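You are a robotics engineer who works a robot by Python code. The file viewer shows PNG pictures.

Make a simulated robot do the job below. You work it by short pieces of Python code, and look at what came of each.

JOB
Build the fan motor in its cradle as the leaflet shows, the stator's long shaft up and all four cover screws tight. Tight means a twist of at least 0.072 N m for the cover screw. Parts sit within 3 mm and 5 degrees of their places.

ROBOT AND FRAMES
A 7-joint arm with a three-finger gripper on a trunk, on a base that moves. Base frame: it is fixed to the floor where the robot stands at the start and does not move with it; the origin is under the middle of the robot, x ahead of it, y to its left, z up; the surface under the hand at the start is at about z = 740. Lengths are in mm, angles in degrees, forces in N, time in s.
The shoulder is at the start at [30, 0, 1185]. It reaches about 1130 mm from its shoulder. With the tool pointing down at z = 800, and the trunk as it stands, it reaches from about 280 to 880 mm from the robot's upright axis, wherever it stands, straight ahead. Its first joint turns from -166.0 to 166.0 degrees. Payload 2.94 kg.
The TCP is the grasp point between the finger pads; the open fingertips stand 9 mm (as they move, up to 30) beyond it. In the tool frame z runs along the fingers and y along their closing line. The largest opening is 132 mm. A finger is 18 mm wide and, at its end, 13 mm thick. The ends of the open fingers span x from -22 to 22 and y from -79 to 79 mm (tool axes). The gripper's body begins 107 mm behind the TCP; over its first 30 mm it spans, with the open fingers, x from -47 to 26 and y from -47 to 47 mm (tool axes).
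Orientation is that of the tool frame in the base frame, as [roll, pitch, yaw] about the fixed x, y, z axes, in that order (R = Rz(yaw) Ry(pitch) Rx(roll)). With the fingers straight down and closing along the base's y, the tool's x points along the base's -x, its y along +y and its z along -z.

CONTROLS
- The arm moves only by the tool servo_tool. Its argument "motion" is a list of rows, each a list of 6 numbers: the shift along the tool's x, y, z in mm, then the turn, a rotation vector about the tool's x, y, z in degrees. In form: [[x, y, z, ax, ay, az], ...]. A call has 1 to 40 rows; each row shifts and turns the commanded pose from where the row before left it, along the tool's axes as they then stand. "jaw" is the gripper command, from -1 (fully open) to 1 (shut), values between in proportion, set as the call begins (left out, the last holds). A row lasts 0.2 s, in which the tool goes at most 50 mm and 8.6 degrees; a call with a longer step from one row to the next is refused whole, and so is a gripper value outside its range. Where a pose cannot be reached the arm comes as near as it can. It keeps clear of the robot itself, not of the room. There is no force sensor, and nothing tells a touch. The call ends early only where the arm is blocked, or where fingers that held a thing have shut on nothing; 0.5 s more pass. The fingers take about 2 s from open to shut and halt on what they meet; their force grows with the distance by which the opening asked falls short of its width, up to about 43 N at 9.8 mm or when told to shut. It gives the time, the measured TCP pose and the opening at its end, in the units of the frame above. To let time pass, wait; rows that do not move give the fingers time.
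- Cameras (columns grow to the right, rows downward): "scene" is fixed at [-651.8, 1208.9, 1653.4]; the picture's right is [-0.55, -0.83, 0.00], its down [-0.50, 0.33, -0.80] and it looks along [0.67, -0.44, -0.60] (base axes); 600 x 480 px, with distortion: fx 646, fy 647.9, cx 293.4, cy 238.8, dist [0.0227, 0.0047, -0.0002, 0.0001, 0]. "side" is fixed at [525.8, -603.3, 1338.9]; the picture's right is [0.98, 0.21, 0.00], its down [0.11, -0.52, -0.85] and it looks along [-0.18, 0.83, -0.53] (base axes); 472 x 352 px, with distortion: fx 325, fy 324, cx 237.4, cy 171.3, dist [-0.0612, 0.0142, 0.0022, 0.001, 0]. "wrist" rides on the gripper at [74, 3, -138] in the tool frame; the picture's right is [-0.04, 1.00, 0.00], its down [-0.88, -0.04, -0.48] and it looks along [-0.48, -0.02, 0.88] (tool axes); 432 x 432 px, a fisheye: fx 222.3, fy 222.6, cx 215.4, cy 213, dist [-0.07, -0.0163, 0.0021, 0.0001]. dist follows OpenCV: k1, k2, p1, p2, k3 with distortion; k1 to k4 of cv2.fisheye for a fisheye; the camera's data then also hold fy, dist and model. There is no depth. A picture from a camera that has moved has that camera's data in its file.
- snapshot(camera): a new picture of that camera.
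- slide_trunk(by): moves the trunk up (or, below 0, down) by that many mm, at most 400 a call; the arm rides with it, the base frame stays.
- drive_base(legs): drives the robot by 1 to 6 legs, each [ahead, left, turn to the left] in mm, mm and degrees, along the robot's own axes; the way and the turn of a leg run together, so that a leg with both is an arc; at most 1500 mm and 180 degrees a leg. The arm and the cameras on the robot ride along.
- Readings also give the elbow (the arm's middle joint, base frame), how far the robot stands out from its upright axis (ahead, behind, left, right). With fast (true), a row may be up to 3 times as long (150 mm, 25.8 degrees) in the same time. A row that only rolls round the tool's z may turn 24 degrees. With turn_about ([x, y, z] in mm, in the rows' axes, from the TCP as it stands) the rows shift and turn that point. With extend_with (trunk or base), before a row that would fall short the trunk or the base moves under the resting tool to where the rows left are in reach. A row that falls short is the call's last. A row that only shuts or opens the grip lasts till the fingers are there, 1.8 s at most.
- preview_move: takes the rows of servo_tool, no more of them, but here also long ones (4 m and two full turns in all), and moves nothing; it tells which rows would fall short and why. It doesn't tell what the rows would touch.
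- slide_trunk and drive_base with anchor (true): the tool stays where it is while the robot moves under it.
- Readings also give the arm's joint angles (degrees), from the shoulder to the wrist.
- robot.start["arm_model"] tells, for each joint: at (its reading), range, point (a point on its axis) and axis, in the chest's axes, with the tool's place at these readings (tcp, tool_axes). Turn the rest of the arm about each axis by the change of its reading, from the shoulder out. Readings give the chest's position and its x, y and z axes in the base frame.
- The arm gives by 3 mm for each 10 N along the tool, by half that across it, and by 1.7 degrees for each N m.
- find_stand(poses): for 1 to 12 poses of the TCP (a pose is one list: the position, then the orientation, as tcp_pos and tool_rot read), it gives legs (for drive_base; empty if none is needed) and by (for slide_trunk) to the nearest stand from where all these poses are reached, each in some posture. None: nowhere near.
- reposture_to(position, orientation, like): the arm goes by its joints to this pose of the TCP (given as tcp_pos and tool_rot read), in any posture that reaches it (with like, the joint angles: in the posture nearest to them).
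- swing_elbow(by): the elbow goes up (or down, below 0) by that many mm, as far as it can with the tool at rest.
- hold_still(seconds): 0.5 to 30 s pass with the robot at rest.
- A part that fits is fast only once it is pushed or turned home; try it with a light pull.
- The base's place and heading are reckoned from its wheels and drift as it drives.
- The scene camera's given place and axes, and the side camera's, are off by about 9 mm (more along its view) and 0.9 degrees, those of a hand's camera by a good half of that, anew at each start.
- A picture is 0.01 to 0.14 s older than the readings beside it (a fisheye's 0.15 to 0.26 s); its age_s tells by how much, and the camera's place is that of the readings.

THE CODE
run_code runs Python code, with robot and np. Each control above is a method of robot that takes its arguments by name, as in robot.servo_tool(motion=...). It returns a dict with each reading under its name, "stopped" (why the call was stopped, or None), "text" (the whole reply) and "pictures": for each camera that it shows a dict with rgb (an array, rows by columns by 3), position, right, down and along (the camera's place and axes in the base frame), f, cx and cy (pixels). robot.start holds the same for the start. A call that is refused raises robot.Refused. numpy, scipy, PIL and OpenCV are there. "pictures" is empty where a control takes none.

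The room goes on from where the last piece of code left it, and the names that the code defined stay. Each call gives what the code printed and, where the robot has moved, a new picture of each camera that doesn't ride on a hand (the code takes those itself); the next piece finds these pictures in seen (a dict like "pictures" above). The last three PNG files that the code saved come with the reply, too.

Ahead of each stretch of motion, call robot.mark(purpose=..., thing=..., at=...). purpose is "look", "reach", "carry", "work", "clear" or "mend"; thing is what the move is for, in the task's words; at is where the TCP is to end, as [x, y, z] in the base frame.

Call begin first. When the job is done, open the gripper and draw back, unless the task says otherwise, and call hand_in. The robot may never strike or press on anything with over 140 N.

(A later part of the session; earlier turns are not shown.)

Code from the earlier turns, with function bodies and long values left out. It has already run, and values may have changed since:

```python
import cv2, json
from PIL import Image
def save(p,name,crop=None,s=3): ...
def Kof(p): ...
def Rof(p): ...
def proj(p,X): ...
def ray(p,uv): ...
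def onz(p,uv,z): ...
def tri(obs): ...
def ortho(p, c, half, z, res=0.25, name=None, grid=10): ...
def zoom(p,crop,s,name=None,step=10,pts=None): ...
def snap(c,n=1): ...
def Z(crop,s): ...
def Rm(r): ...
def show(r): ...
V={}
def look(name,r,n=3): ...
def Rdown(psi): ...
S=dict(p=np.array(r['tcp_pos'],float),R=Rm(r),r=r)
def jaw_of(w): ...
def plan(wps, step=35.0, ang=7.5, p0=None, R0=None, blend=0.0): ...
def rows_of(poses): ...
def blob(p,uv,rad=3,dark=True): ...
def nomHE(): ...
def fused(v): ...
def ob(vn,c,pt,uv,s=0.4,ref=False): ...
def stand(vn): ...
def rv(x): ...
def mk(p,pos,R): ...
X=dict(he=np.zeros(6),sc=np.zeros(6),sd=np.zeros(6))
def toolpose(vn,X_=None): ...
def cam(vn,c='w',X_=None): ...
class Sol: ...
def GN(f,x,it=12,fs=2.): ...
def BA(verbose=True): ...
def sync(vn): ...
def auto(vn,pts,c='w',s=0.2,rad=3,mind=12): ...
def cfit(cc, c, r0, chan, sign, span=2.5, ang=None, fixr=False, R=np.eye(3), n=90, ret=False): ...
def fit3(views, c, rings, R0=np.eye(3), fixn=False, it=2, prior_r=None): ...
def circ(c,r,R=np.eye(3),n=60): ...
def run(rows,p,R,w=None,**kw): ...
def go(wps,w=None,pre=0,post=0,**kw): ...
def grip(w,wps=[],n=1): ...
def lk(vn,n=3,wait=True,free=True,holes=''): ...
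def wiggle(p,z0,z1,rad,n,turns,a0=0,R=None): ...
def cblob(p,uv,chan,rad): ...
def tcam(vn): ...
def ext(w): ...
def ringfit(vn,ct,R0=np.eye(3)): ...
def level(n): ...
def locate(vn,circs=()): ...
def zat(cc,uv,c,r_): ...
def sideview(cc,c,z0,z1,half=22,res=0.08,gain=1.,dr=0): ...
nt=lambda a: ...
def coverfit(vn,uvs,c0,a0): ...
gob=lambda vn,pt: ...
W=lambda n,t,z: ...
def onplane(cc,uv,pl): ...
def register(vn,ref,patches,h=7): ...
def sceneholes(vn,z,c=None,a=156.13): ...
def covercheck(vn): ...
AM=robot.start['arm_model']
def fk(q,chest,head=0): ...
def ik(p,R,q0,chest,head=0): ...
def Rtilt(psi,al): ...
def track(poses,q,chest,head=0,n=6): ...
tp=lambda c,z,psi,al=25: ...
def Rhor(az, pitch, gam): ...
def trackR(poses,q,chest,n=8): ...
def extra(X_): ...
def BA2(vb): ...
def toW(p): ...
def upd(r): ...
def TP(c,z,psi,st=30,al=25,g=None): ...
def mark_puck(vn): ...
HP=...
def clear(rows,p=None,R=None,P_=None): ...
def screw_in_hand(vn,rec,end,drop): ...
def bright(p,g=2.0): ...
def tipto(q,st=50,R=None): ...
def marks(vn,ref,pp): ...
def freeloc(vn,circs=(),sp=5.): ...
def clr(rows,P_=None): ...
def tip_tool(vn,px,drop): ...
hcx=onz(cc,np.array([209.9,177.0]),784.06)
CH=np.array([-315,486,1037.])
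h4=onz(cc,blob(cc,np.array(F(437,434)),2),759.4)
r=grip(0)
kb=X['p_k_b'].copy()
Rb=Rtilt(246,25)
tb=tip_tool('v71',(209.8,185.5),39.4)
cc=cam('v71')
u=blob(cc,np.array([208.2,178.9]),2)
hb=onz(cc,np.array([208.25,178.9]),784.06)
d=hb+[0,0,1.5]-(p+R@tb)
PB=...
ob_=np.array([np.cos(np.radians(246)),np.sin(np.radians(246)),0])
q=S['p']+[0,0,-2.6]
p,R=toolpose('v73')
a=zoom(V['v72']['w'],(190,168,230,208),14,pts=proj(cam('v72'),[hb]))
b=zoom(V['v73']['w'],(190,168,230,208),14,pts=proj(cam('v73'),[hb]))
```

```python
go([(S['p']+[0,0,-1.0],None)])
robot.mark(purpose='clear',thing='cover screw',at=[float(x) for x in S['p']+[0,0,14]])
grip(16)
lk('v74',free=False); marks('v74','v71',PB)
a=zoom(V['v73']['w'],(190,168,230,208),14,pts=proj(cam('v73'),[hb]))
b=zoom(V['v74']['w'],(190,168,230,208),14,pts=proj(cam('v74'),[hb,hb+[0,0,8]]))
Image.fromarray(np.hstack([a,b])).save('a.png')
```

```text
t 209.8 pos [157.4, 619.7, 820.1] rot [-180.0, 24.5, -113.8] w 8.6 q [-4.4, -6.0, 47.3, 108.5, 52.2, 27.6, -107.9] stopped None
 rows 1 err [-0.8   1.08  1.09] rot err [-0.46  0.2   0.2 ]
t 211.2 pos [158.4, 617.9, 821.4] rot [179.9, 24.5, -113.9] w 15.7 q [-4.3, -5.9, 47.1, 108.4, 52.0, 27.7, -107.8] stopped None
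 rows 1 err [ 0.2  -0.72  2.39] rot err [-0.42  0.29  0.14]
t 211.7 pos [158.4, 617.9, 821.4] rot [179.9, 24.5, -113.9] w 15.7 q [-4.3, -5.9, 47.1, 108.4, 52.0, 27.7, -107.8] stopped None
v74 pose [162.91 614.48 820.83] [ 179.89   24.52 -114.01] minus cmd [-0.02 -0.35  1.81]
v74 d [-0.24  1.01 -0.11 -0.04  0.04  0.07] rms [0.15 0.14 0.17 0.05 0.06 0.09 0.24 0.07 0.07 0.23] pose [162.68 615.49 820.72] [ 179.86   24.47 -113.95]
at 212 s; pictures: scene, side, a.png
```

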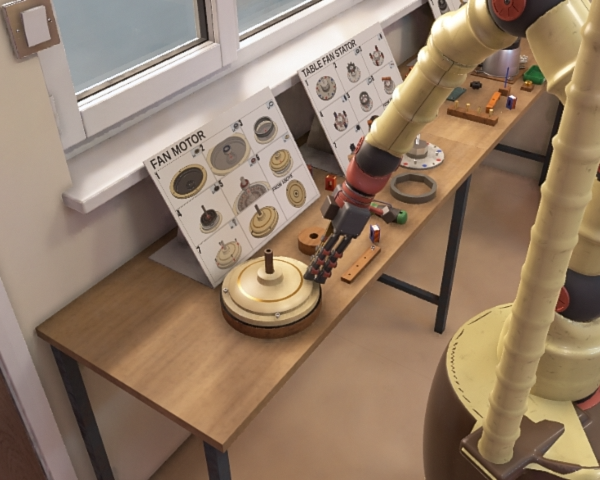

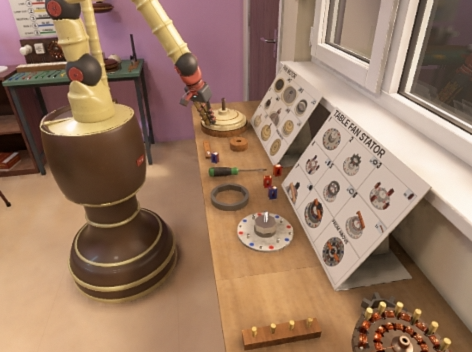

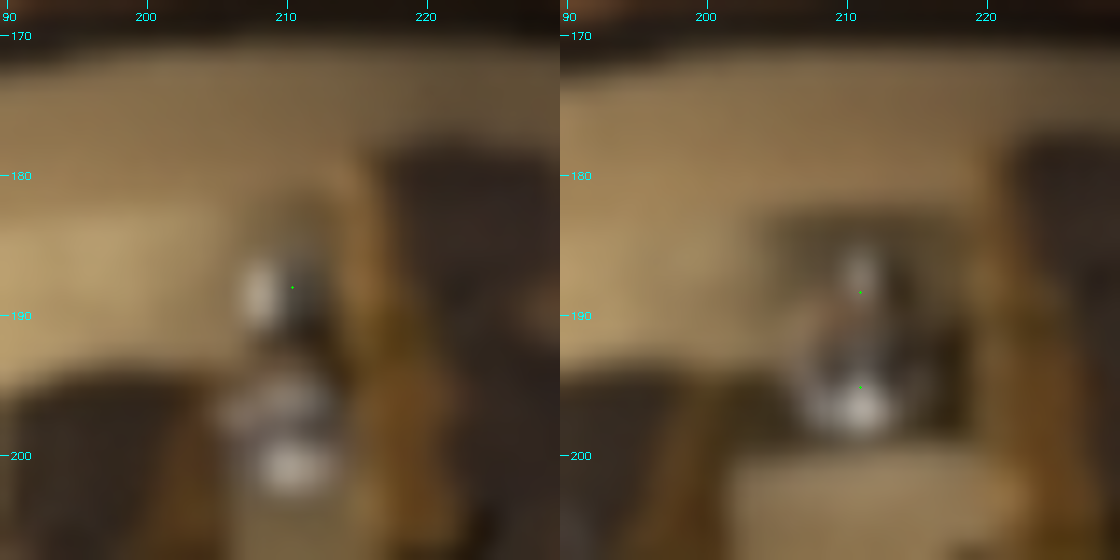

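```python
s4=h4*0.7+X['p_s4']*0.3
p0=S['p'].copy()
robot.mark(purpose='reach',thing='cover screw',at=[float(x) for x in TP(s4,755.3,235)[0]])
wps=[(p0+[0,0,12],None,12),TP((165,590),818,244,30),TP((200,445),795,236,35),TP(s4,768,235,16)]
go(wps)
lk('v75',free=False)
save(V['v75']['w'],'a.png',s=2.5)
zoom(V['v75']['w'],(180,160,240,220),14,'b.png',pts=proj(cam('v75'),[[s4[0],s4[1],759.4]]))
```

```text
t 215.0 pos [197.8, 431.7, 797.6] rot [179.8, 24.7, -125.1] w 15.7 q [19.4, 1.5, 46.8, 101.7, 49.1, 32.5, -116.8] stopped None
 rows 10 err [-0.31  1.65  1.08] rot err [-0.14  0.32 -0.02]
t 215.5 pos [196.1, 430.8, 797.7] rot [179.8, 24.7, -125.1] w 15.7 q [19.4, 1.5, 46.8, 101.8, 49.0, 32.5, -116.7] stopped None
v75 pose [200.65 427.27 797.94] [ 179.82   24.74 -125.18] minus cmd [-2.02  1.05  1.42]
at 216 s; pictures: scene, side, a.png, b.png
```

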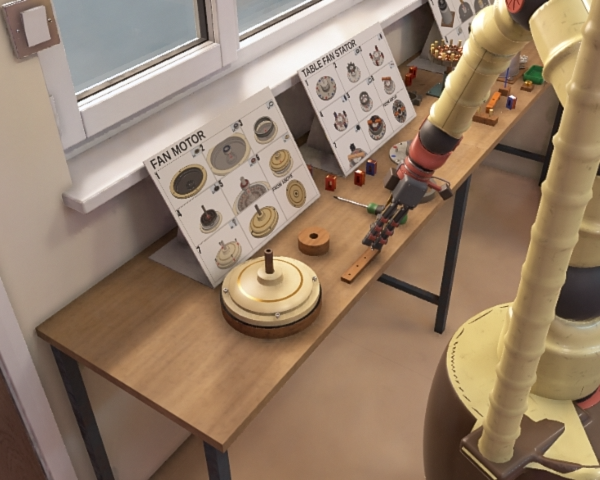

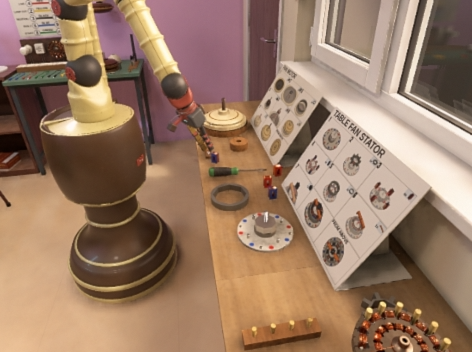

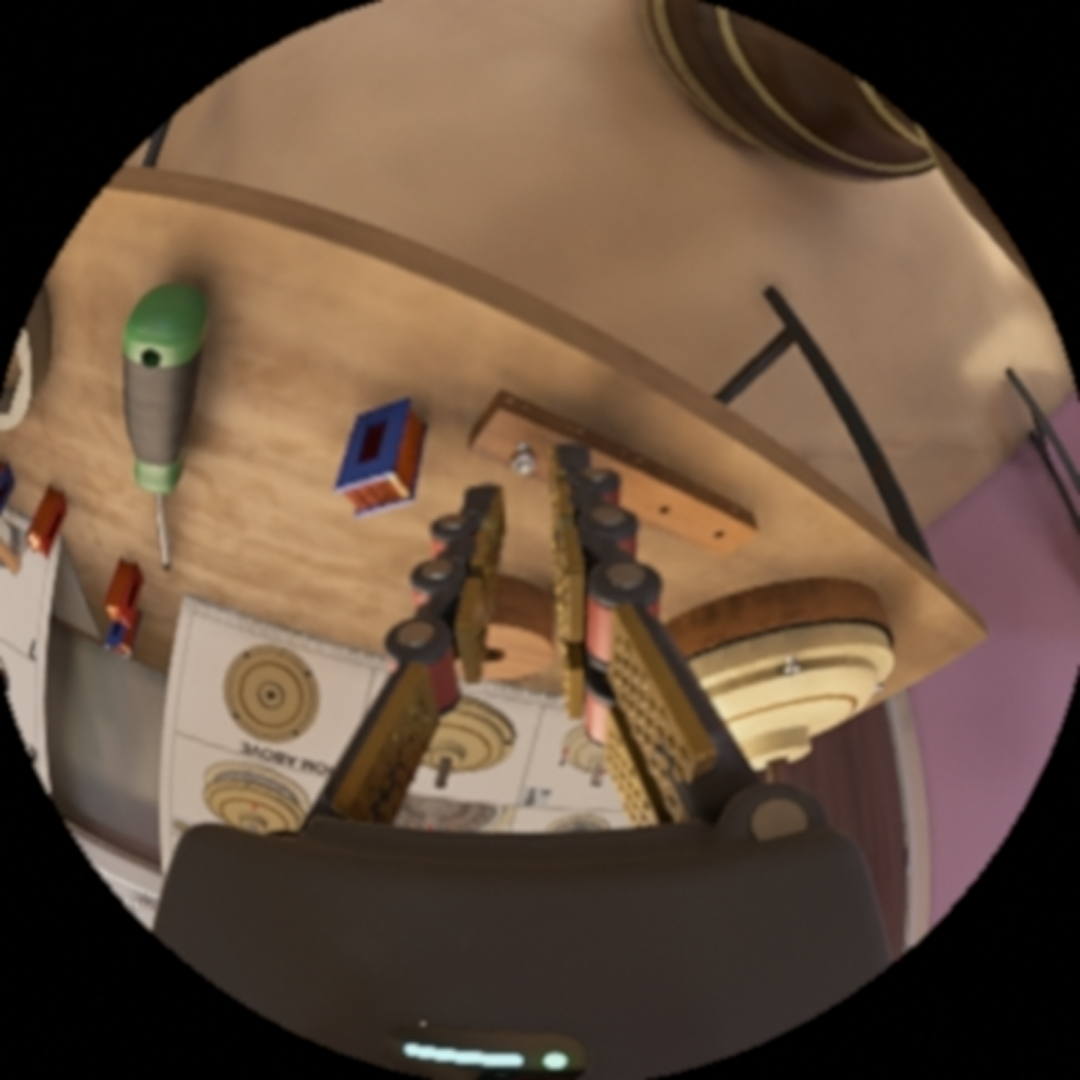

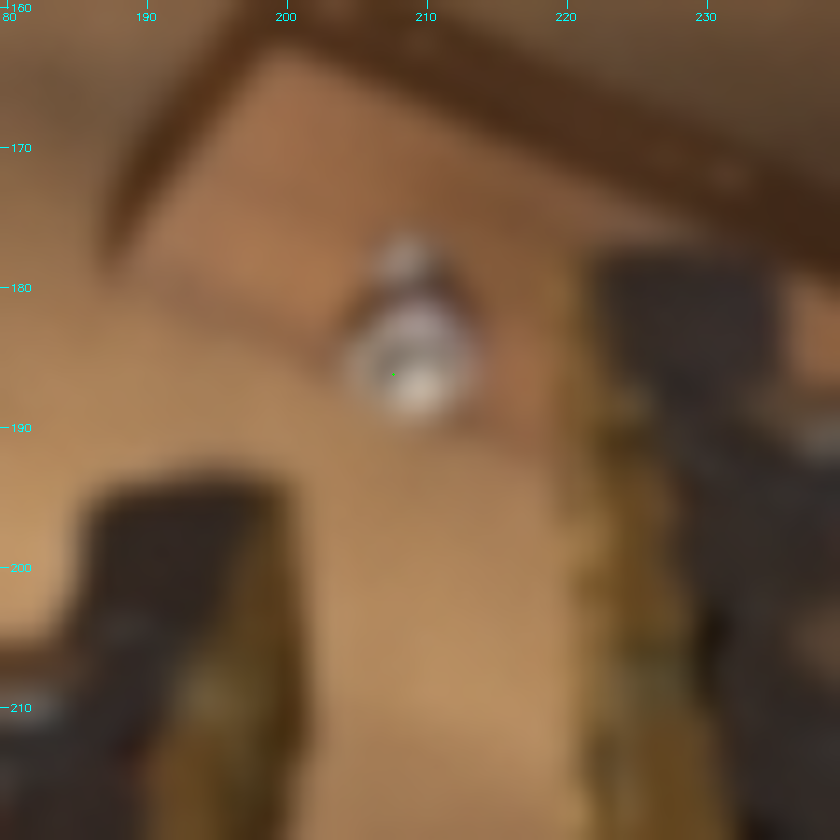

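```python
cc=cam('v75'); h4b=onz(cc,np.array([208.7,185.5]),759.4); print(h4b,s4)
p,R=toolpose('v75'); off=p-S['p']; print(off)
tgt=TP(h4b,755.3,235,8); print(tgt[0]-p)
o235=np.array([np.cos(np.radians(235)),np.sin(np.radians(235)),0])
q=tgt[0]-0.95*off+0.3*o235
go([(q,tgt[1],7.5)])
lk('v76',free=False)
ims=[zoom(V[k]['w'],(190,175,230,215),10) for k in ['v70','v76']]
Image.fromarray(np.hstack(ims)).save('a.png')
ka=X['p_k_a'].copy(); ka[2]=784.06; Ra=Rtilt(336,25); tb=np.array([12.2,-0.3,37.7])
p0=S['p'].copy()
wps=[(p0+[0,0,12],None,6),TP((215,465),815,243,25,al=18),((250,560,885),Rtilt(285,8),35),tipto(ka+[0,-22,42],30,Rtilt(328,22)),tipto(ka+[0,-2,20],25,Ra),tipto(ka+[0,0,8],12,Ra)]
rows,p,R=plan(wps); m,l=clr(rows); print(m,l,len(rows))
print(robot.preview_move(motion=rows)['text'][:300])
qe=trackR([(S['p'],S['R'])]+[(np.array(w_[0],float),S['R'] if w_[1] is None else w_[1]) for w_ in wps],np.array(S['r']['joint angles']),CH)
```

```text
[204.53 430.63 759.4 ] [205.87 430.79 758.74]
[-2.02  1.05  1.42]
[  0.68  -1.21 -14.12]
t 216.6 pos [197.6, 429.6, 783.9] rot [179.8, 24.7, -125.1] w 15.7 q [19.6, 2.5, 48.3, 100.6, 50.5, 31.7, -118.8] stopped None
 rows 2 err [-0.92  0.95  1.43] rot err [-0.14  0.32 -0.02]
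t 217.1 pos [197.8, 429.6, 783.8] rot [179.8, 24.7, -125.1] w 15.7 q [19.6, 2.5, 48.3, 100.6, 50.6, 31.7, -118.8] stopped None
v76 pose [202.44 426.07 783.83] [ 179.82   24.72 -125.15] minus cmd [-0.64  1.24  1.36]
59.47042687557692 29.92508411143621 22
every row is in reach
   R [  19.    7.   41.  104.   51.   31. -119.] 0.0 minJ6 31
   R [ 11.   2.  39. 101.  30.  36. -98.] 0.0 minJ6 32
   R [  -5.    8.   35.   89.   10.   50. -107.] 0.0 minJ6 38
   R [  -9.   28.   28.   71.   15.   71. -146.] 0.0 minJ6 52
   R [ -11.   34.   26.   67.   14.   74. -151.] 0.0 minJ6 71
   R [ -11.   35.   26.   67.   15.   73. -151.] 0.0 minJ6 73
at 217 s; pictures: scene, side, a.png
```

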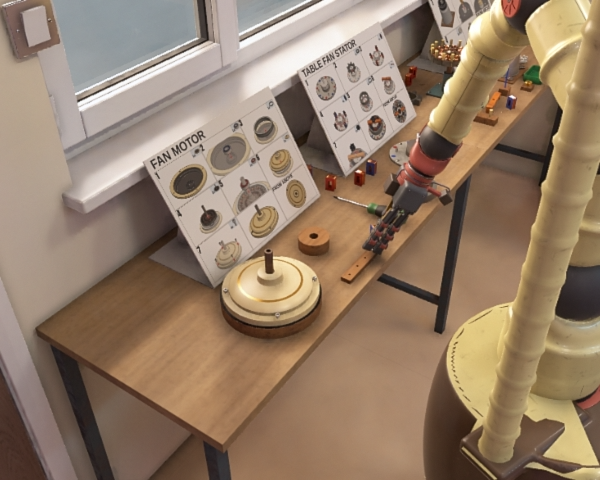

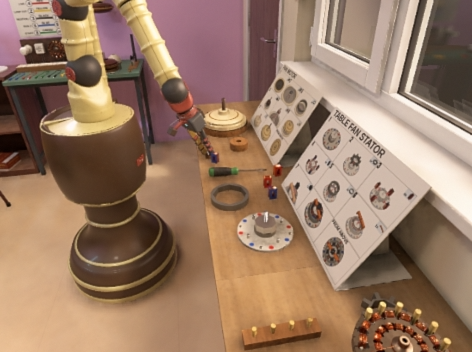

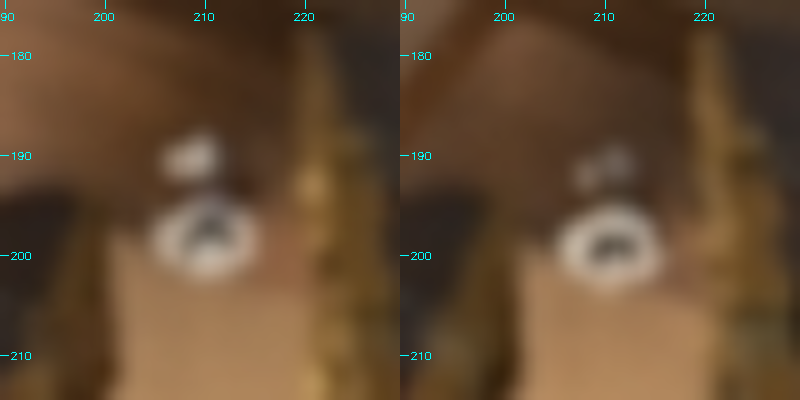

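```python
r=grip(0)
tb=np.array([10.6,-0.3,37.9])
if 7<r['gripper_width']<10:
    robot.mark(purpose='carry',thing='cover screw',at=[float(x) for x in tipto(ka-[0,0,2.5],R=Ra)[0]])
    p0=S['p'].copy()
    wps=[(p0+[0,0,12],None,6),TP((215,465),815,243,25,al=18),((250,560,880),Rtilt(285,10),35),tipto(ka+[0,-22,42],30,Rtilt(329,22)),tipto(ka+[0,-2,20],30,Ra),tipto(ka+[0,0,8],13,Ra)]
    rows,p,R=plan(wps,ang=8.2); m,l=clr(rows); print(m,l,len(rows))
    run(rows,p,R)
    lk('v77',free=False)
    save(V['v77']['w'],'a.png',s=2.5)
    a=zoom(V['v71']['w'],(190,168,230,208),14,pts=proj(cam('v71'),[hb]))
    b=zoom(V['v77']['w'],(190,168,230,208),14,pts=proj(cam('v77'),[ka]))
    Image.fromarray(np.hstack([a,b])).save('b.png')
```

```text
t 218.2 pos [198.0, 429.2, 784.0] rot [179.7, 24.7, -125.1] w 8.6 q [19.7, 2.6, 48.2, 100.5, 50.4, 31.8, -118.6] stopped None
 rows 1 err [-0.52  0.55  1.53] rot err [-0.09  0.4   0.03]
60.90647003955462 28.738697058372168 19
t 223.2 pos [284.3, 666.3, 830.3] rot [-180.0, 24.9, -24.3] w 8.6 q [-11.1, 33.2, 26.0, 69.5, 15.0, 72.2, -151.8] stopped None
 rows 19 err [-1.22 -1.09 -0.59] rot err [-0.04 -0.09 -0.3 ]
t 223.7 pos [284.4, 666.5, 830.3] rot [-180.0, 24.9, -24.3] w 8.6 q [-11.1, 33.3, 26.0, 69.5, 15.0, 72.3, -151.7] stopped None
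v77 pose [288.39 663.06 830.32] [179.95  24.93 -24.3 ] minus cmd [-1.9  -0.42 -0.57]
at 224 s; pictures: scene, side, a.png, b.png
```

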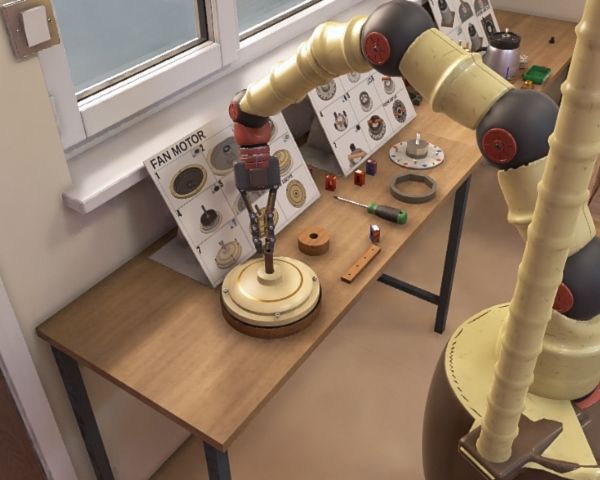

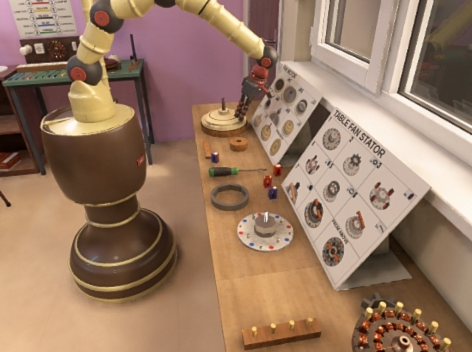

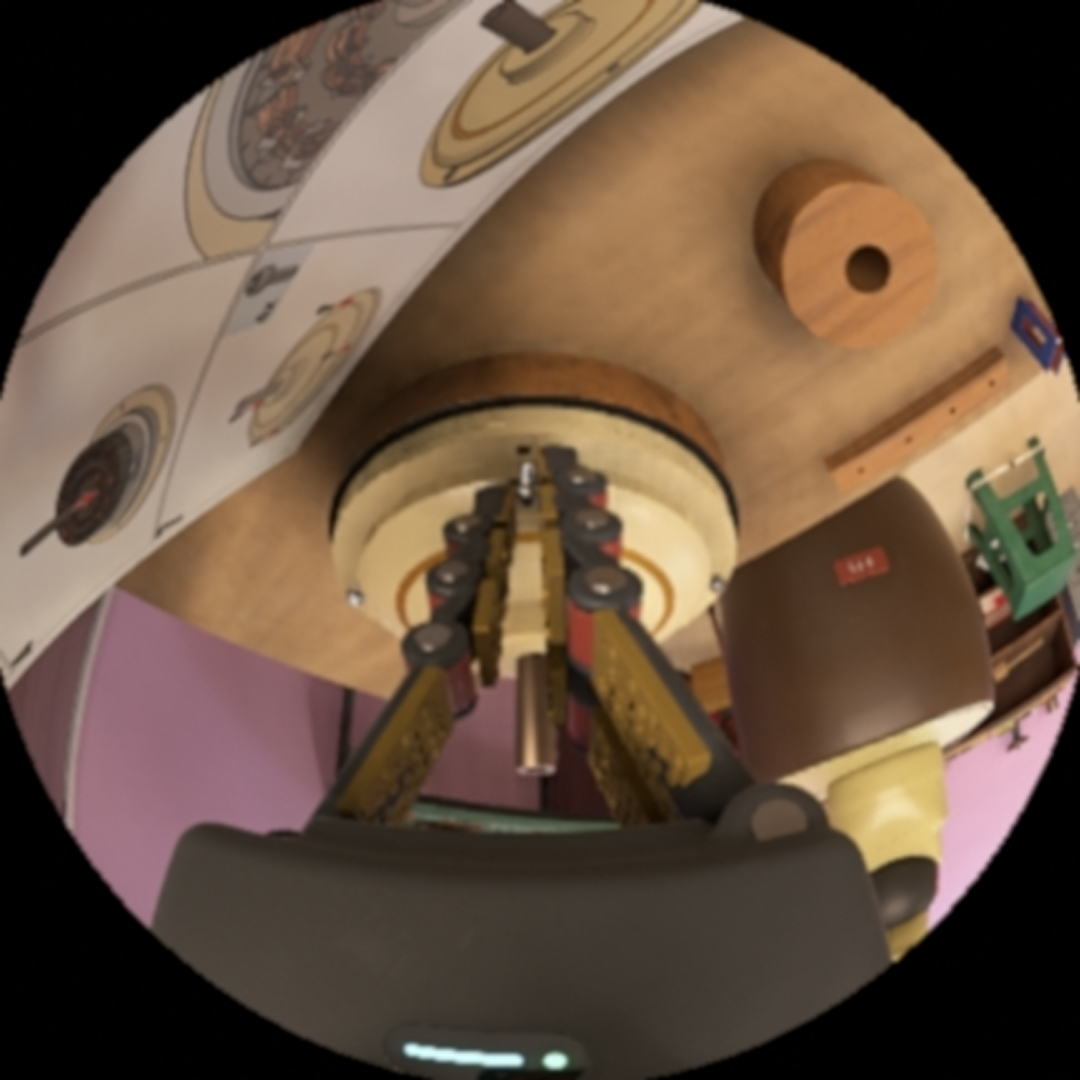

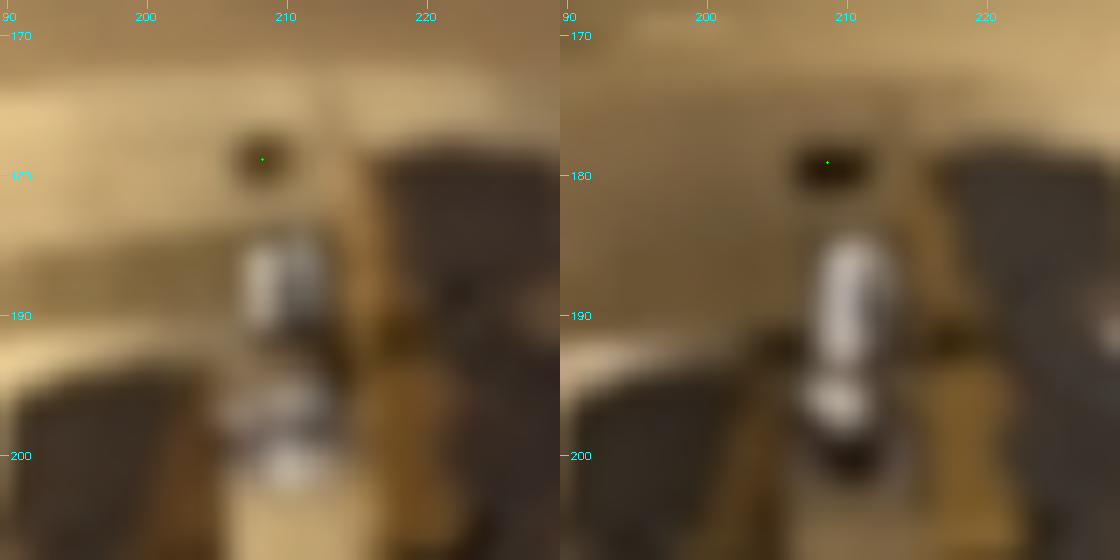

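```python
tb=tip_tool('v77',(210.5,186.0),38.7); print(tb)
cc=cam('v77'); u=blob(cc,np.array([209.0,179.6]),2); print(u); ha=onz(cc,np.array([209.0,179.6]),784.06); print(ha,ka)
p,R=toolpose('v77'); d=ha+[0,0,1.3]-(p+R@tb); print(d)
go([(S['p']+d,None,4)])
lk('v78',free=False)
PA=[((400,432),779),((640,420),779),((354,597),790),((862,470),751),((908,440),751),((342,505),782),((530,395),772),((725,500),780),((868,268),769),((168,525),'L'),((272,275),'L')]
marks('v78','v77',PA)
p,R=toolpose('v78'); print(ha-(p+R@tb))
a=zoom(V['v77']['w'],(190,168,230,208),14,pts=proj(cam('v77'),[ha]))
b=zoom(V['v78']['w'],(190,168,230,208),14,pts=proj(cam('v78'),[ha]))
Image.fromarray(np.hstack([a,b])).save('a.png')
```

```text
[10.86  0.17 37.63]
[208.51 179.61]
[283.86 666.31 784.06] [284.56 666.36 784.06]
[ 1.02  0.97 -6.26]
t 224.4 pos [285.7, 668.8, 825.0] rot [179.9, 24.9, -24.3] w 8.6 q [-11.2, 33.8, 26.1, 69.1, 15.0, 72.0, -151.7] stopped None
 rows 2 err [-0.84  0.44  0.37] rot err [-0.12 -0.05 -0.26]
t 224.9 pos [285.5, 668.6, 825.3] rot [-180.0, 24.9, -24.3] w 8.6 q [-11.2, 33.8, 26.1, 69.2, 15.0, 71.9, -151.7] stopped None
v78 pose [289.86 664.37 825.62] [179.95  24.97 -24.33] minus cmd [-1.45 -0.08  0.99]
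v78 d [-0.58  0.05 -0.65 -0.08 -0.04  0.04] rms [0.18 0.14 0.88 0.14 0.11 0.11 0.18 0.11 0.08 0.08 0.06] pose [289.28 664.42 824.98] [179.89  24.9  -24.32]
[ 0.14 -0.36 -2.21]
at 225 s; pictures: scene, side, a.png
```

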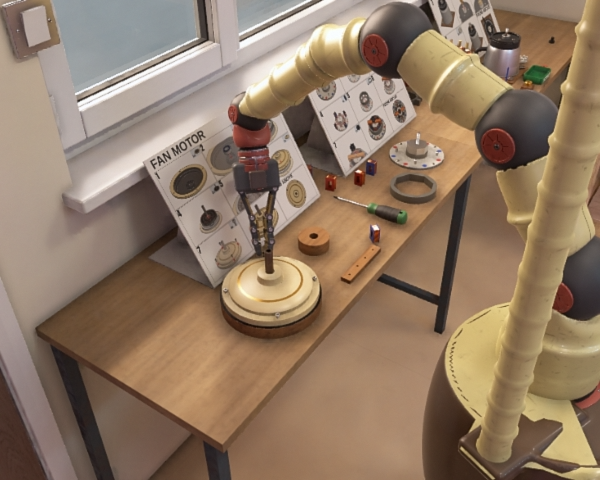

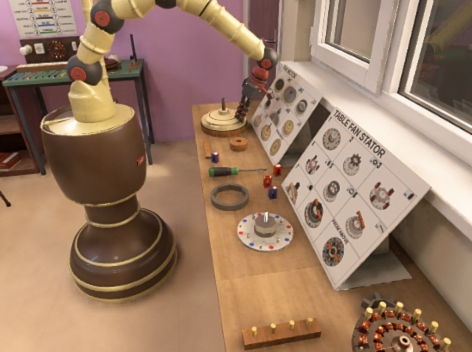

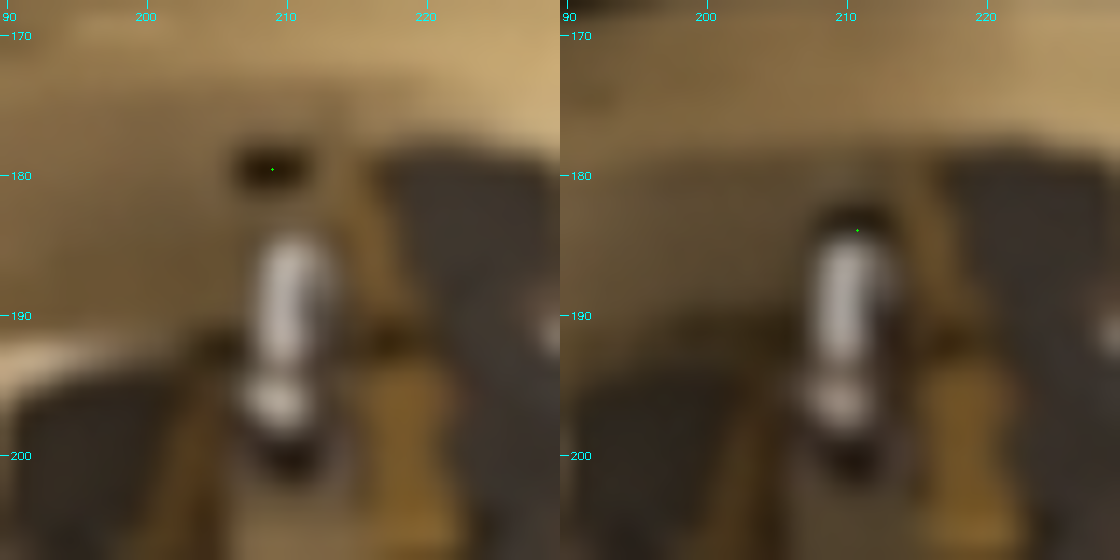

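```python
oa=np.array([np.cos(np.radians(336)),np.sin(np.radians(336)),0])
q=S['p']+[0.1,-0.1,-2.2]
go([(q+[0,0,0.3],None),(q+[0,0,-1.5],None),(q+[0,0,-3.1]+0.4*oa,None)])
PA=[x for x in PA if x[0]!=(354,597)]
lk('v79',free=False); marks('v79','v77',PA)
p,R=toolpose('v79'); print(ha-(p+R@tb))
a=zoom(V['v78']['w'],(190,168,230,208),14,pts=proj(cam('v78'),[ha]))
b=zoom(V['v79']['w'],(190,168,230,208),14,pts=proj(cam('v79'),[ha]))
Image.fromarray(np.hstack([a,b])).save('a.png')
```

```text
t 225.6 pos [286.3, 668.3, 819.5] rot [179.9, 24.9, -24.3] w 8.6 q [-11.1, 34.2, 26.2, 69.0, 15.0, 71.6, -151.9] stopped None
 rows 3 err [-0.7   0.21  0.17] rot err [-0.12 -0.05 -0.26]
t 226.1 pos [286.3, 668.3, 819.6] rot [-180.0, 24.9, -24.3] w 8.6 q [-11.1, 34.2, 26.3, 69.0, 15.0, 71.6, -151.9] stopped None
v79 pose [290.76 664.15 820.07] [-179.98   24.92  -24.23] minus cmd [-1.02 -0.04  0.75]
v79 d [-0.62 -0.55 -0.63 -0.03  0.2  -0.06] rms [0.29 0.16 0.14 0.14 0.2  0.41 0.09 0.12 0.12 0.07] pose [290.14 663.59 819.44] [179.9   25.09 -24.34]
[-0.61  0.41  3.3 ]
at 226 s; pictures: scene, side, a.png
```

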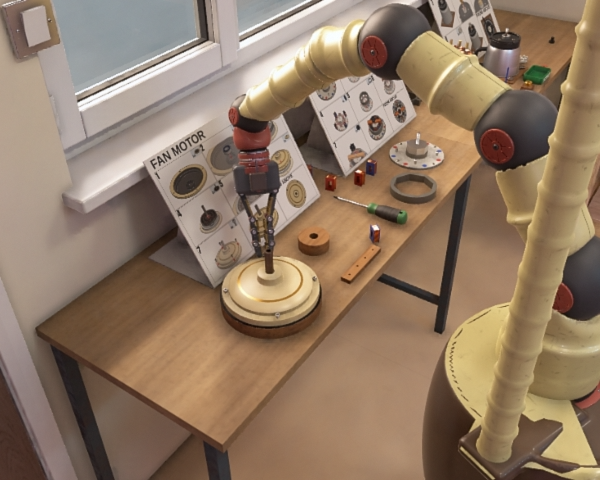

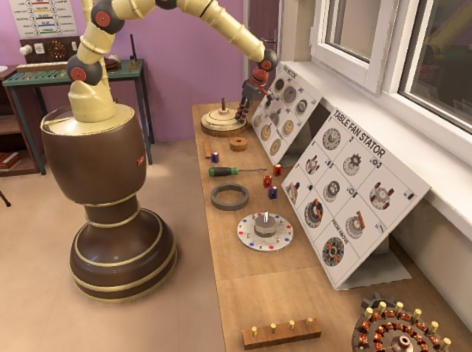

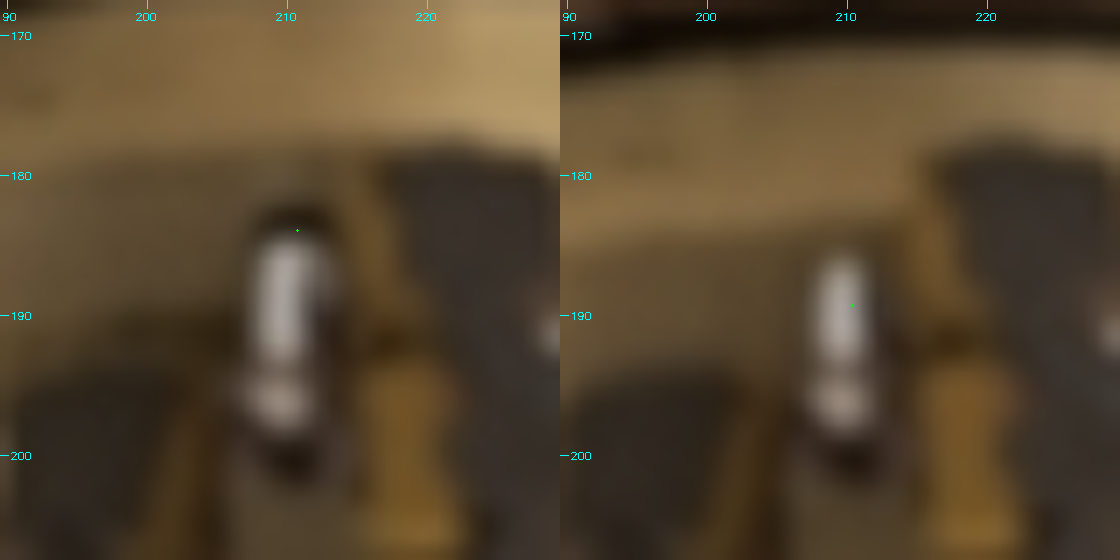

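```python
robot.mark(purpose='clear',thing='cover screw',at=[float(x) for x in S['p']+[0,0,14]])
grip(16)
lk('v80',free=False); marks('v80','v77',PA)
a=zoom(V['v79']['w'],(190,168,230,208),14,pts=proj(cam('v79'),[ha]))
b=zoom(V['v80']['w'],(190,168,230,208),14,pts=proj(cam('v80'),[ha,ha+[0,0,8]]))
Image.fromarray(np.hstack([a,b])).save('a.png')
zoom(V['v75']['w'],(25,105,115,240),7,'b.png')
zoom(V['v61']['w'],(322,130,432,260),7,'c.png')
```

```text
t 227.2 pos [286.7, 668.3, 820.0] rot [179.9, 24.9, -24.3] w 15.3 q [-11.2, 34.3, 26.2, 68.9, 15.0, 71.7, -151.8] stopped None
 rows 1 err [-0.3   0.21  0.67] rot err [-0.12 -0.05 -0.26]
t 227.7 pos [286.6, 668.2, 820.0] rot [179.9, 24.9, -24.3] w 15.3 q [-11.2, 34.2, 26.2, 68.9, 14.9, 71.7, -151.8] stopped None
v80 pose [291.02 664.08 820.46] [179.92  24.92 -24.24] minus cmd [-0.76 -0.1   1.13]
v80 d [-0.53 -0.52 -0.53 -0.04  0.14 -0.08] rms [0.32 0.17 0.13 0.13 0.2  0.44 0.14 0.11 0.13 0.06] pose [290.49 663.56 819.93] [179.81  25.03 -24.37]
at 228 s; pictures: scene, side, a.png, b.png, c.png
```

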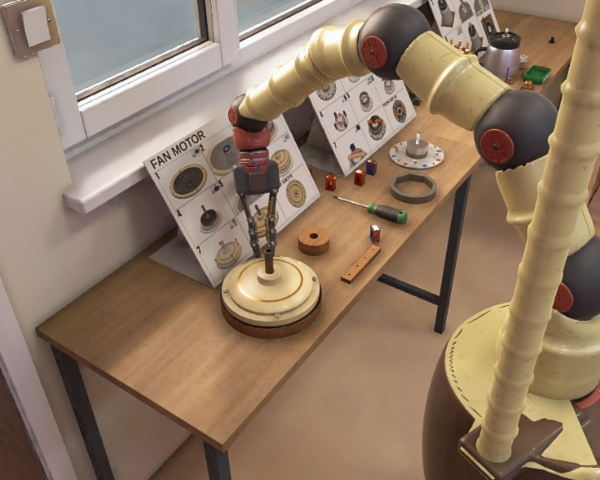

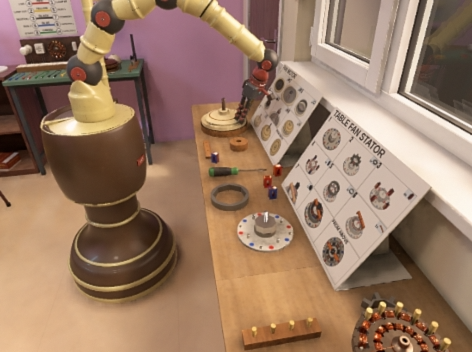

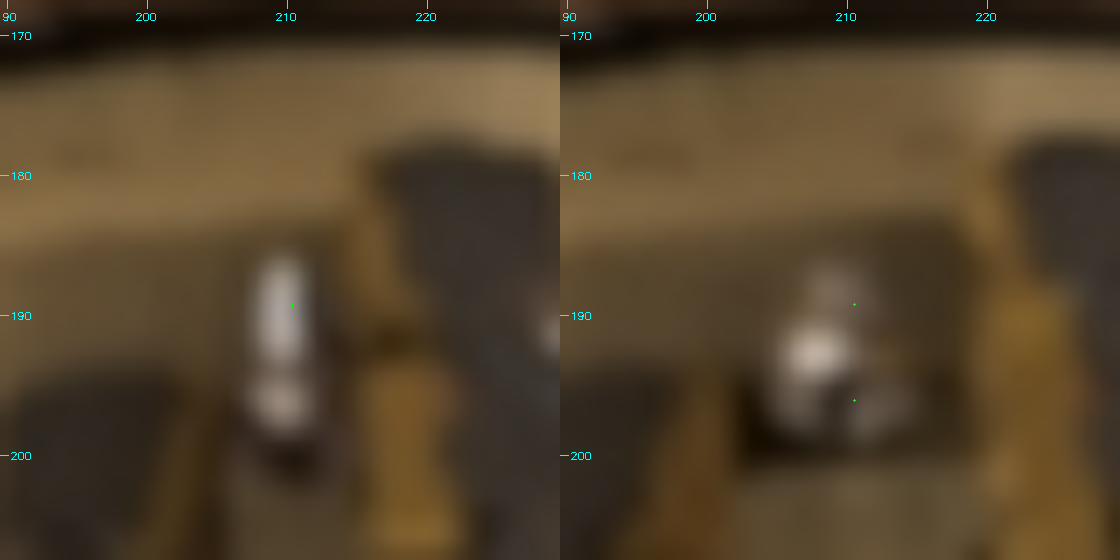

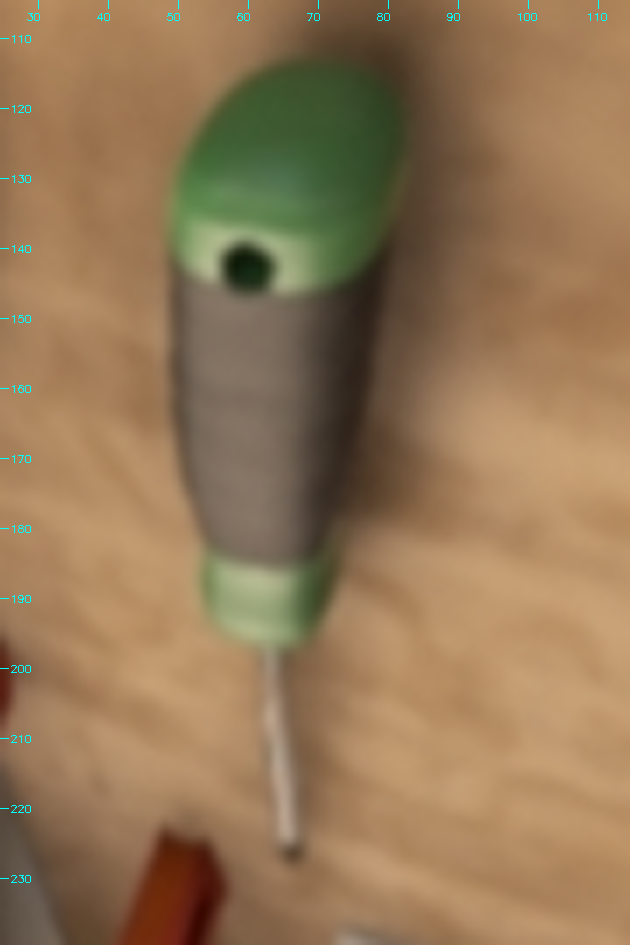

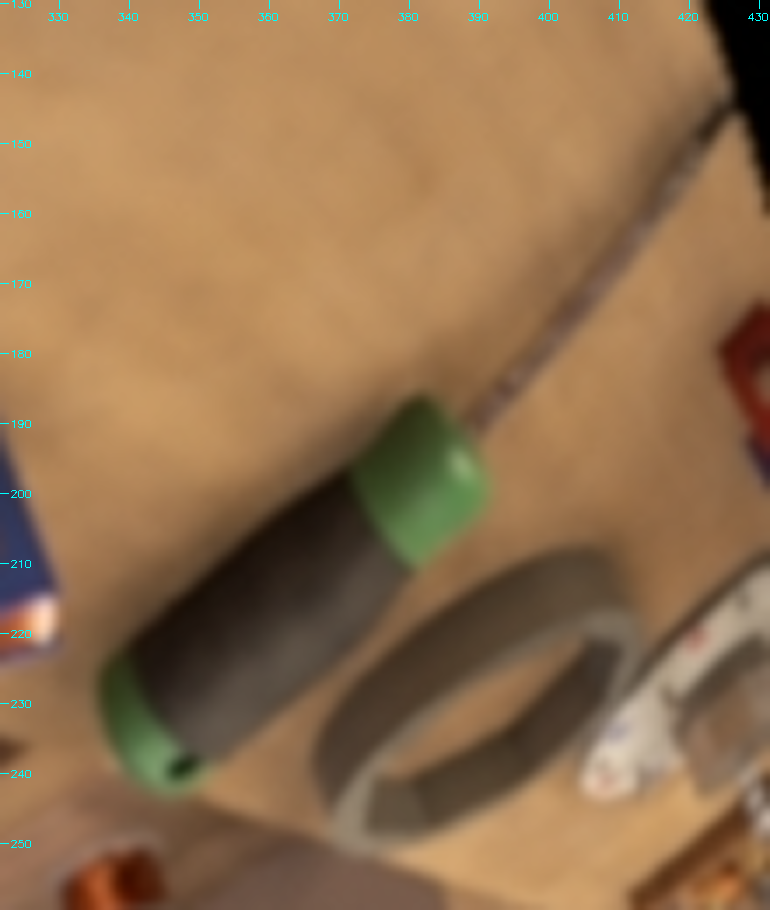

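```python
hole0=np.array([256,304,769.5]); tip0=np.array([433.5,369,743.5]); jun0=np.array([339,334.5,749.5])
vs=['v50','v53','v61','v64','v69','v70','v75','v76']
tiles=[]
for P_ in (hole0,jun0,tip0):
    row=[]
    for vn in vs:
        cc=cam(vn); u=proj(cc,[P_])[0]; x0=int(np.clip(u[0]-10,0,412)); y0=int(np.clip(u[1]-10,0,412))
        row.append(zoom(V[vn]['w'],(x0,y0,x0+20,y0+20),10,step=5,pts=[u]))
    tiles.append(np.hstack(row))
Image.fromarray(np.vstack(tiles)).save('a.png')
```

```text
at 228 s; pictures: a.png
```

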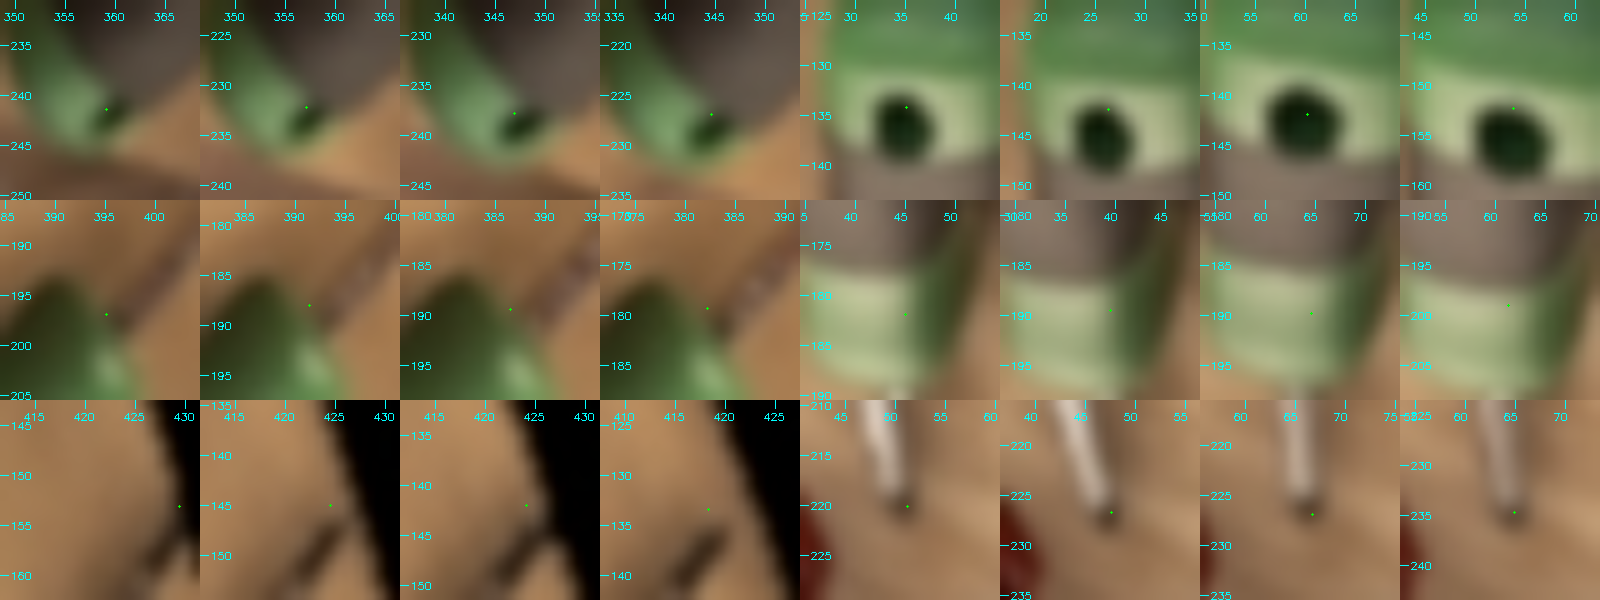

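```python
ho={'v50':(359.4,241.9),'v53':(357.1,233.7),'v61':(347.5,239.0),'v64':(344.2,228.8),'v69':(35.0,136.2),'v70':(25.9,145.4),'v75':(60.0,142.8),'v76':(53.8,155.7)}
hole,e=tri([(cam(k),np.array(u)) for k,u in ho.items()]); print(hole,e)
to={'v53':(424.3,147.2),'v61':(425.8,144.6),'v64':(420.0,135.7),'v69':(50.8,221.0),'v70':(47.6,227.6),'v75':(66.3,227.0),'v76':(65.2,235.6)}
tip,e=tri([(cam(k),np.array(u)) for k,u in to.items()]); print(tip,e)
def axview(vn,A_,B_,c='w',half=24,res=0.15,ext=(20,10)):
    cc=cam(vn,c); ax=(B_-A_); L=np.linalg.norm(ax); ax=ax/L
    h=np.array(cc['position'])-A_; h-=ax*(h@ax); h/=np.linalg.norm(h); t=np.cross(ax,h)
    ss=np.arange(-ext[0],L+ext[1],res); rs=np.arange(-half,half,res); Ss,Rs=np.meshgrid(ss,rs)
    uv=proj(cc,A_+Ss.reshape(-1,1)*ax+Rs.reshape(-1,1)*t).astype(np.float32)
    im=cv2.remap(cc['rgb'],uv[:,0].reshape(Ss.shape),uv[:,1].reshape(Ss.shape),cv2.INTER_CUBIC)
    for s_ in range(-10,int(L)+10,10):
        x=int((s_+ext[0])/res); cv2.putText(im,str(s_),(x-8,12),0,0.35,(0,255,255),1)
        for r_ in (-15,-10,0,10,15): cv2.circle(im,(x,int((r_+half)/res)),1,(0,255,255),-1)
    print(vn,'down in picture =',t)
    return im
A0=hole-[0.9,0.3,14.5]
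Image.fromarray(np.vstack([axview(k,A0,tip) for k in ['v64','v75','v69']])).save('a.png')
```

```text
[255.54 305.35 771.86] [array([-0.2,  0.7]), array([ 0.1, -0.3]), array([-0.5,  0.2]), array([ 0.5, -0.6]), array([-0.2,  0. ]), array([ 0. , -0.7]), array([0.1, 1.4]), array([ 0. , -0.8])]
[431.97 368.72 746.18] [array([ 0.7, -0.4]), array([-1.1, -0.6]), array([-1.1, -0.5]), array([-0.1,  0.1]), array([-0.4,  0.2]), array([0., 1.]), array([-0.7,  0.3])]
v64 down in picture = [ 0.22 -0.47  0.85]
v75 down in picture = [ 0.33 -0.84  0.43]
v69 down in picture = [ 0.31 -0.75  0.59]
at 228 s; pictures: a.png
```

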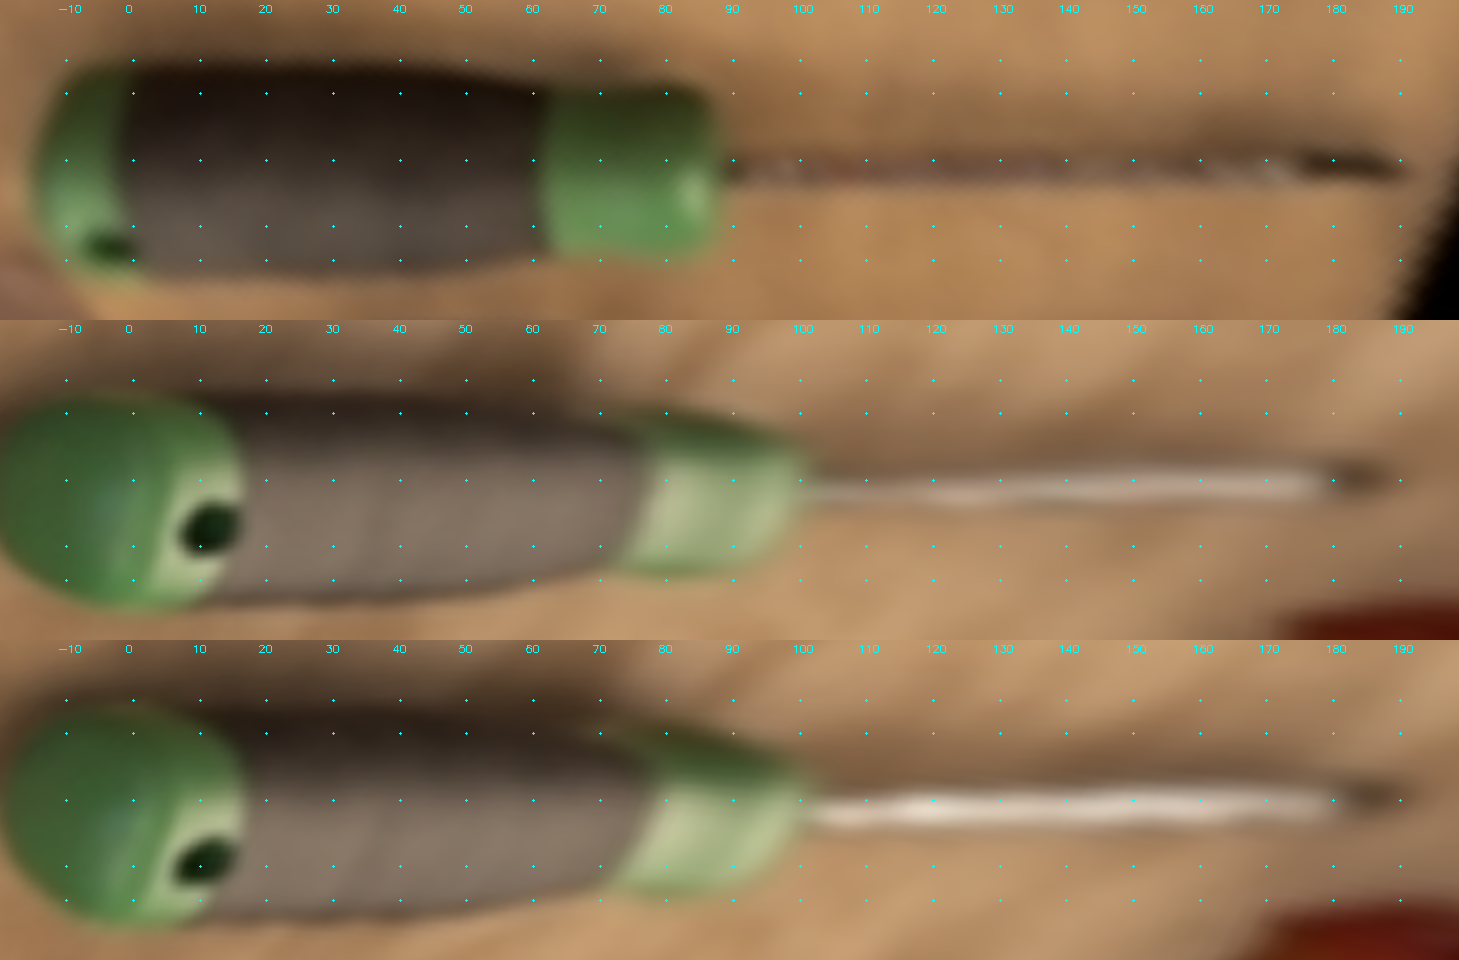

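```python
print(HP.round(0).tolist()); print(S['r']['stands out'],S['r']['trunk travel left (down, up)'],S['r']['chest position'],S['r']['robot x, y, heading'])
print([j['range'] for j in AM['joints']] if 'joints' in AM else AM.keys())
DA=np.array([255.7,302.2,757.7]); DT=np.array([433.0,369.0,746.0]); dax=(DT-DA)/np.linalg.norm(DT-DA); daz=np.degrees(np.arctan2(dax[1],dax[0])); print(daz,nt(DA))
Rg=Rhor(daz,4.6,15)
pg=DA+15*dax; pg[2]=760.3
print(pg, Rg.T@(DT-pg), Rg.T@(DA-pg))
qn=np.array(S['r']['joint angles'])
ppre=pg-75*Rg[:,2]+[0,0,8]
qg,e=ik(pg,Rg,np.array([41,44,39,101,119,90,-15.]),CH); print(qg,e)
qp,e=ik(ppre,Rg,qg,CH); print(qp,e)
for s in np.linspace(0,1,11):
    a,B_,pts=fk(qn+(qp-qn)*s,CH); print(round(s,1),a.round(0),B_[:,2].round(2),B_[:,0].round(2),pts[5].round(0),pts[3].round(0))
```

```text
[[-22, -25, 28], [-22, -25, 0], [-22, -25, -25], [-22, -25, -50], [-22, -25, -80], [-22, 25, 28], [-22, 25, 0], [-22, 25, -25], [-22, 25, -50], [-22, 25, -80], [0, -25, 28], [0, -25, 0], [0, -25, -25], [0, -25, -50], [0, -25, -80], [0, 25, 28], [0, 25, 0], [0, 25, -25], [0, 25, -50], [0, 25, -80], [22, -25, 28], [22, -25, 0], [22, -25, -25], [22, -25, -50], [22, -25, -80], [22, 25, 28], [22, 25, 0], [22, 25, -25], [22, 25, -50], [22, 25, -80], [-50, -48, -107], [-50, -48, -150], [-50, 0, -107], [-50, 0, -150], [-50, 48, -107], [-50, 48, -150], [0, -48, -107], [0, -48, -150], [0, 0, -107], [0, 0, -150], [0, 48, -107], [0, 48, -150], [28, -48, -107], [28, -48, -150], [28, 0, -107], [28, 0, -150], [28, 48, -107], [28, 48, -150], [60, -15, -125], [60, -15, -160], [60, 25, -125], [60, 25, -160], [105, -15, -125], [105, -15, -160], [105, 25, -125], [105, 25, -160]]
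[762.0, 295.0, 298.0, 270.0] [-102.0, 438.0] [-313.2, 485.9, 1038.6] [-322.7, 482.9, 0.2]
dict_keys(['at', 'range', 'point', 'axis', 'slides', 'tcp', 'tool_axes'])
20.644530106478783 [347.02 190.49 757.7 ]
[269.71 307.48 760.3 ] [ -0.25  -0.07 175.08] [ -3.66  -0.98 -14.71]
[ 41.27  42.28  39.09 100.22 118.21  85.97 -16.6 ] 4.6936057264129185e-06
[ 51.3   38.91  40.79 104.59 108.37  86.56 -19.28] 1.5350177793509506e-05
0.0 [285. 662. 826.] [-0.38  0.18 -0.91] [ 0.83 -0.37 -0.42] [ 386.  614. 1070.] [  46.  546. 1298.]
0.1 [259. 635. 809.] [-0.44  0.36 -0.82] [ 0.52 -0.65 -0.56] [ 377.  539. 1029.] [  56.  510. 1290.]
0.2 [240. 613. 799.] [-0.44  0.55 -0.72] [ 0.09 -0.76 -0.64] [357. 467. 991.] [  60.  472. 1281.]
0.3 [229. 593. 795.] [-0.36  0.72 -0.6 ] [-0.36 -0.7  -0.62] [326. 400. 955.] [  61.  434. 1273.]
0.4 [225. 570. 796.] [-0.22  0.85 -0.47] [-0.73 -0.47 -0.5 ] [285. 341. 922.] [  57.  396. 1264.]
0.5 [228. 541. 797.] [-0.04  0.93 -0.35] [-0.95 -0.14 -0.28] [238. 290. 892.] [  48.  358. 1255.]
0.6 [233. 504. 799.] [ 0.18  0.95 -0.25] [-0.98  0.19  0.01] [184. 249. 866.] [  35.  321. 1246.]
0.7 [237. 458. 798.] [ 0.41  0.9  -0.17] [-0.84  0.44  0.32] [126. 218. 843.] [  18.  285. 1237.]
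0.8 [235. 404. 795.] [ 0.63  0.77 -0.11] [-0.57  0.55  0.61] [ 67. 198. 823.] [  -3.  252. 1228.]
0.9 [224. 344. 787.] [ 0.81  0.58 -0.08] [-0.27  0.49  0.83] [  7. 187. 808.] [ -29.  221. 1219.]
1.0 [200. 281. 774.] [ 0.93  0.35 -0.08] [-0.02  0.27  0.96] [-50. 187. 796.] [ -58.  193. 1210.]
at 228 s; pictures: none, as the robot has not moved
```

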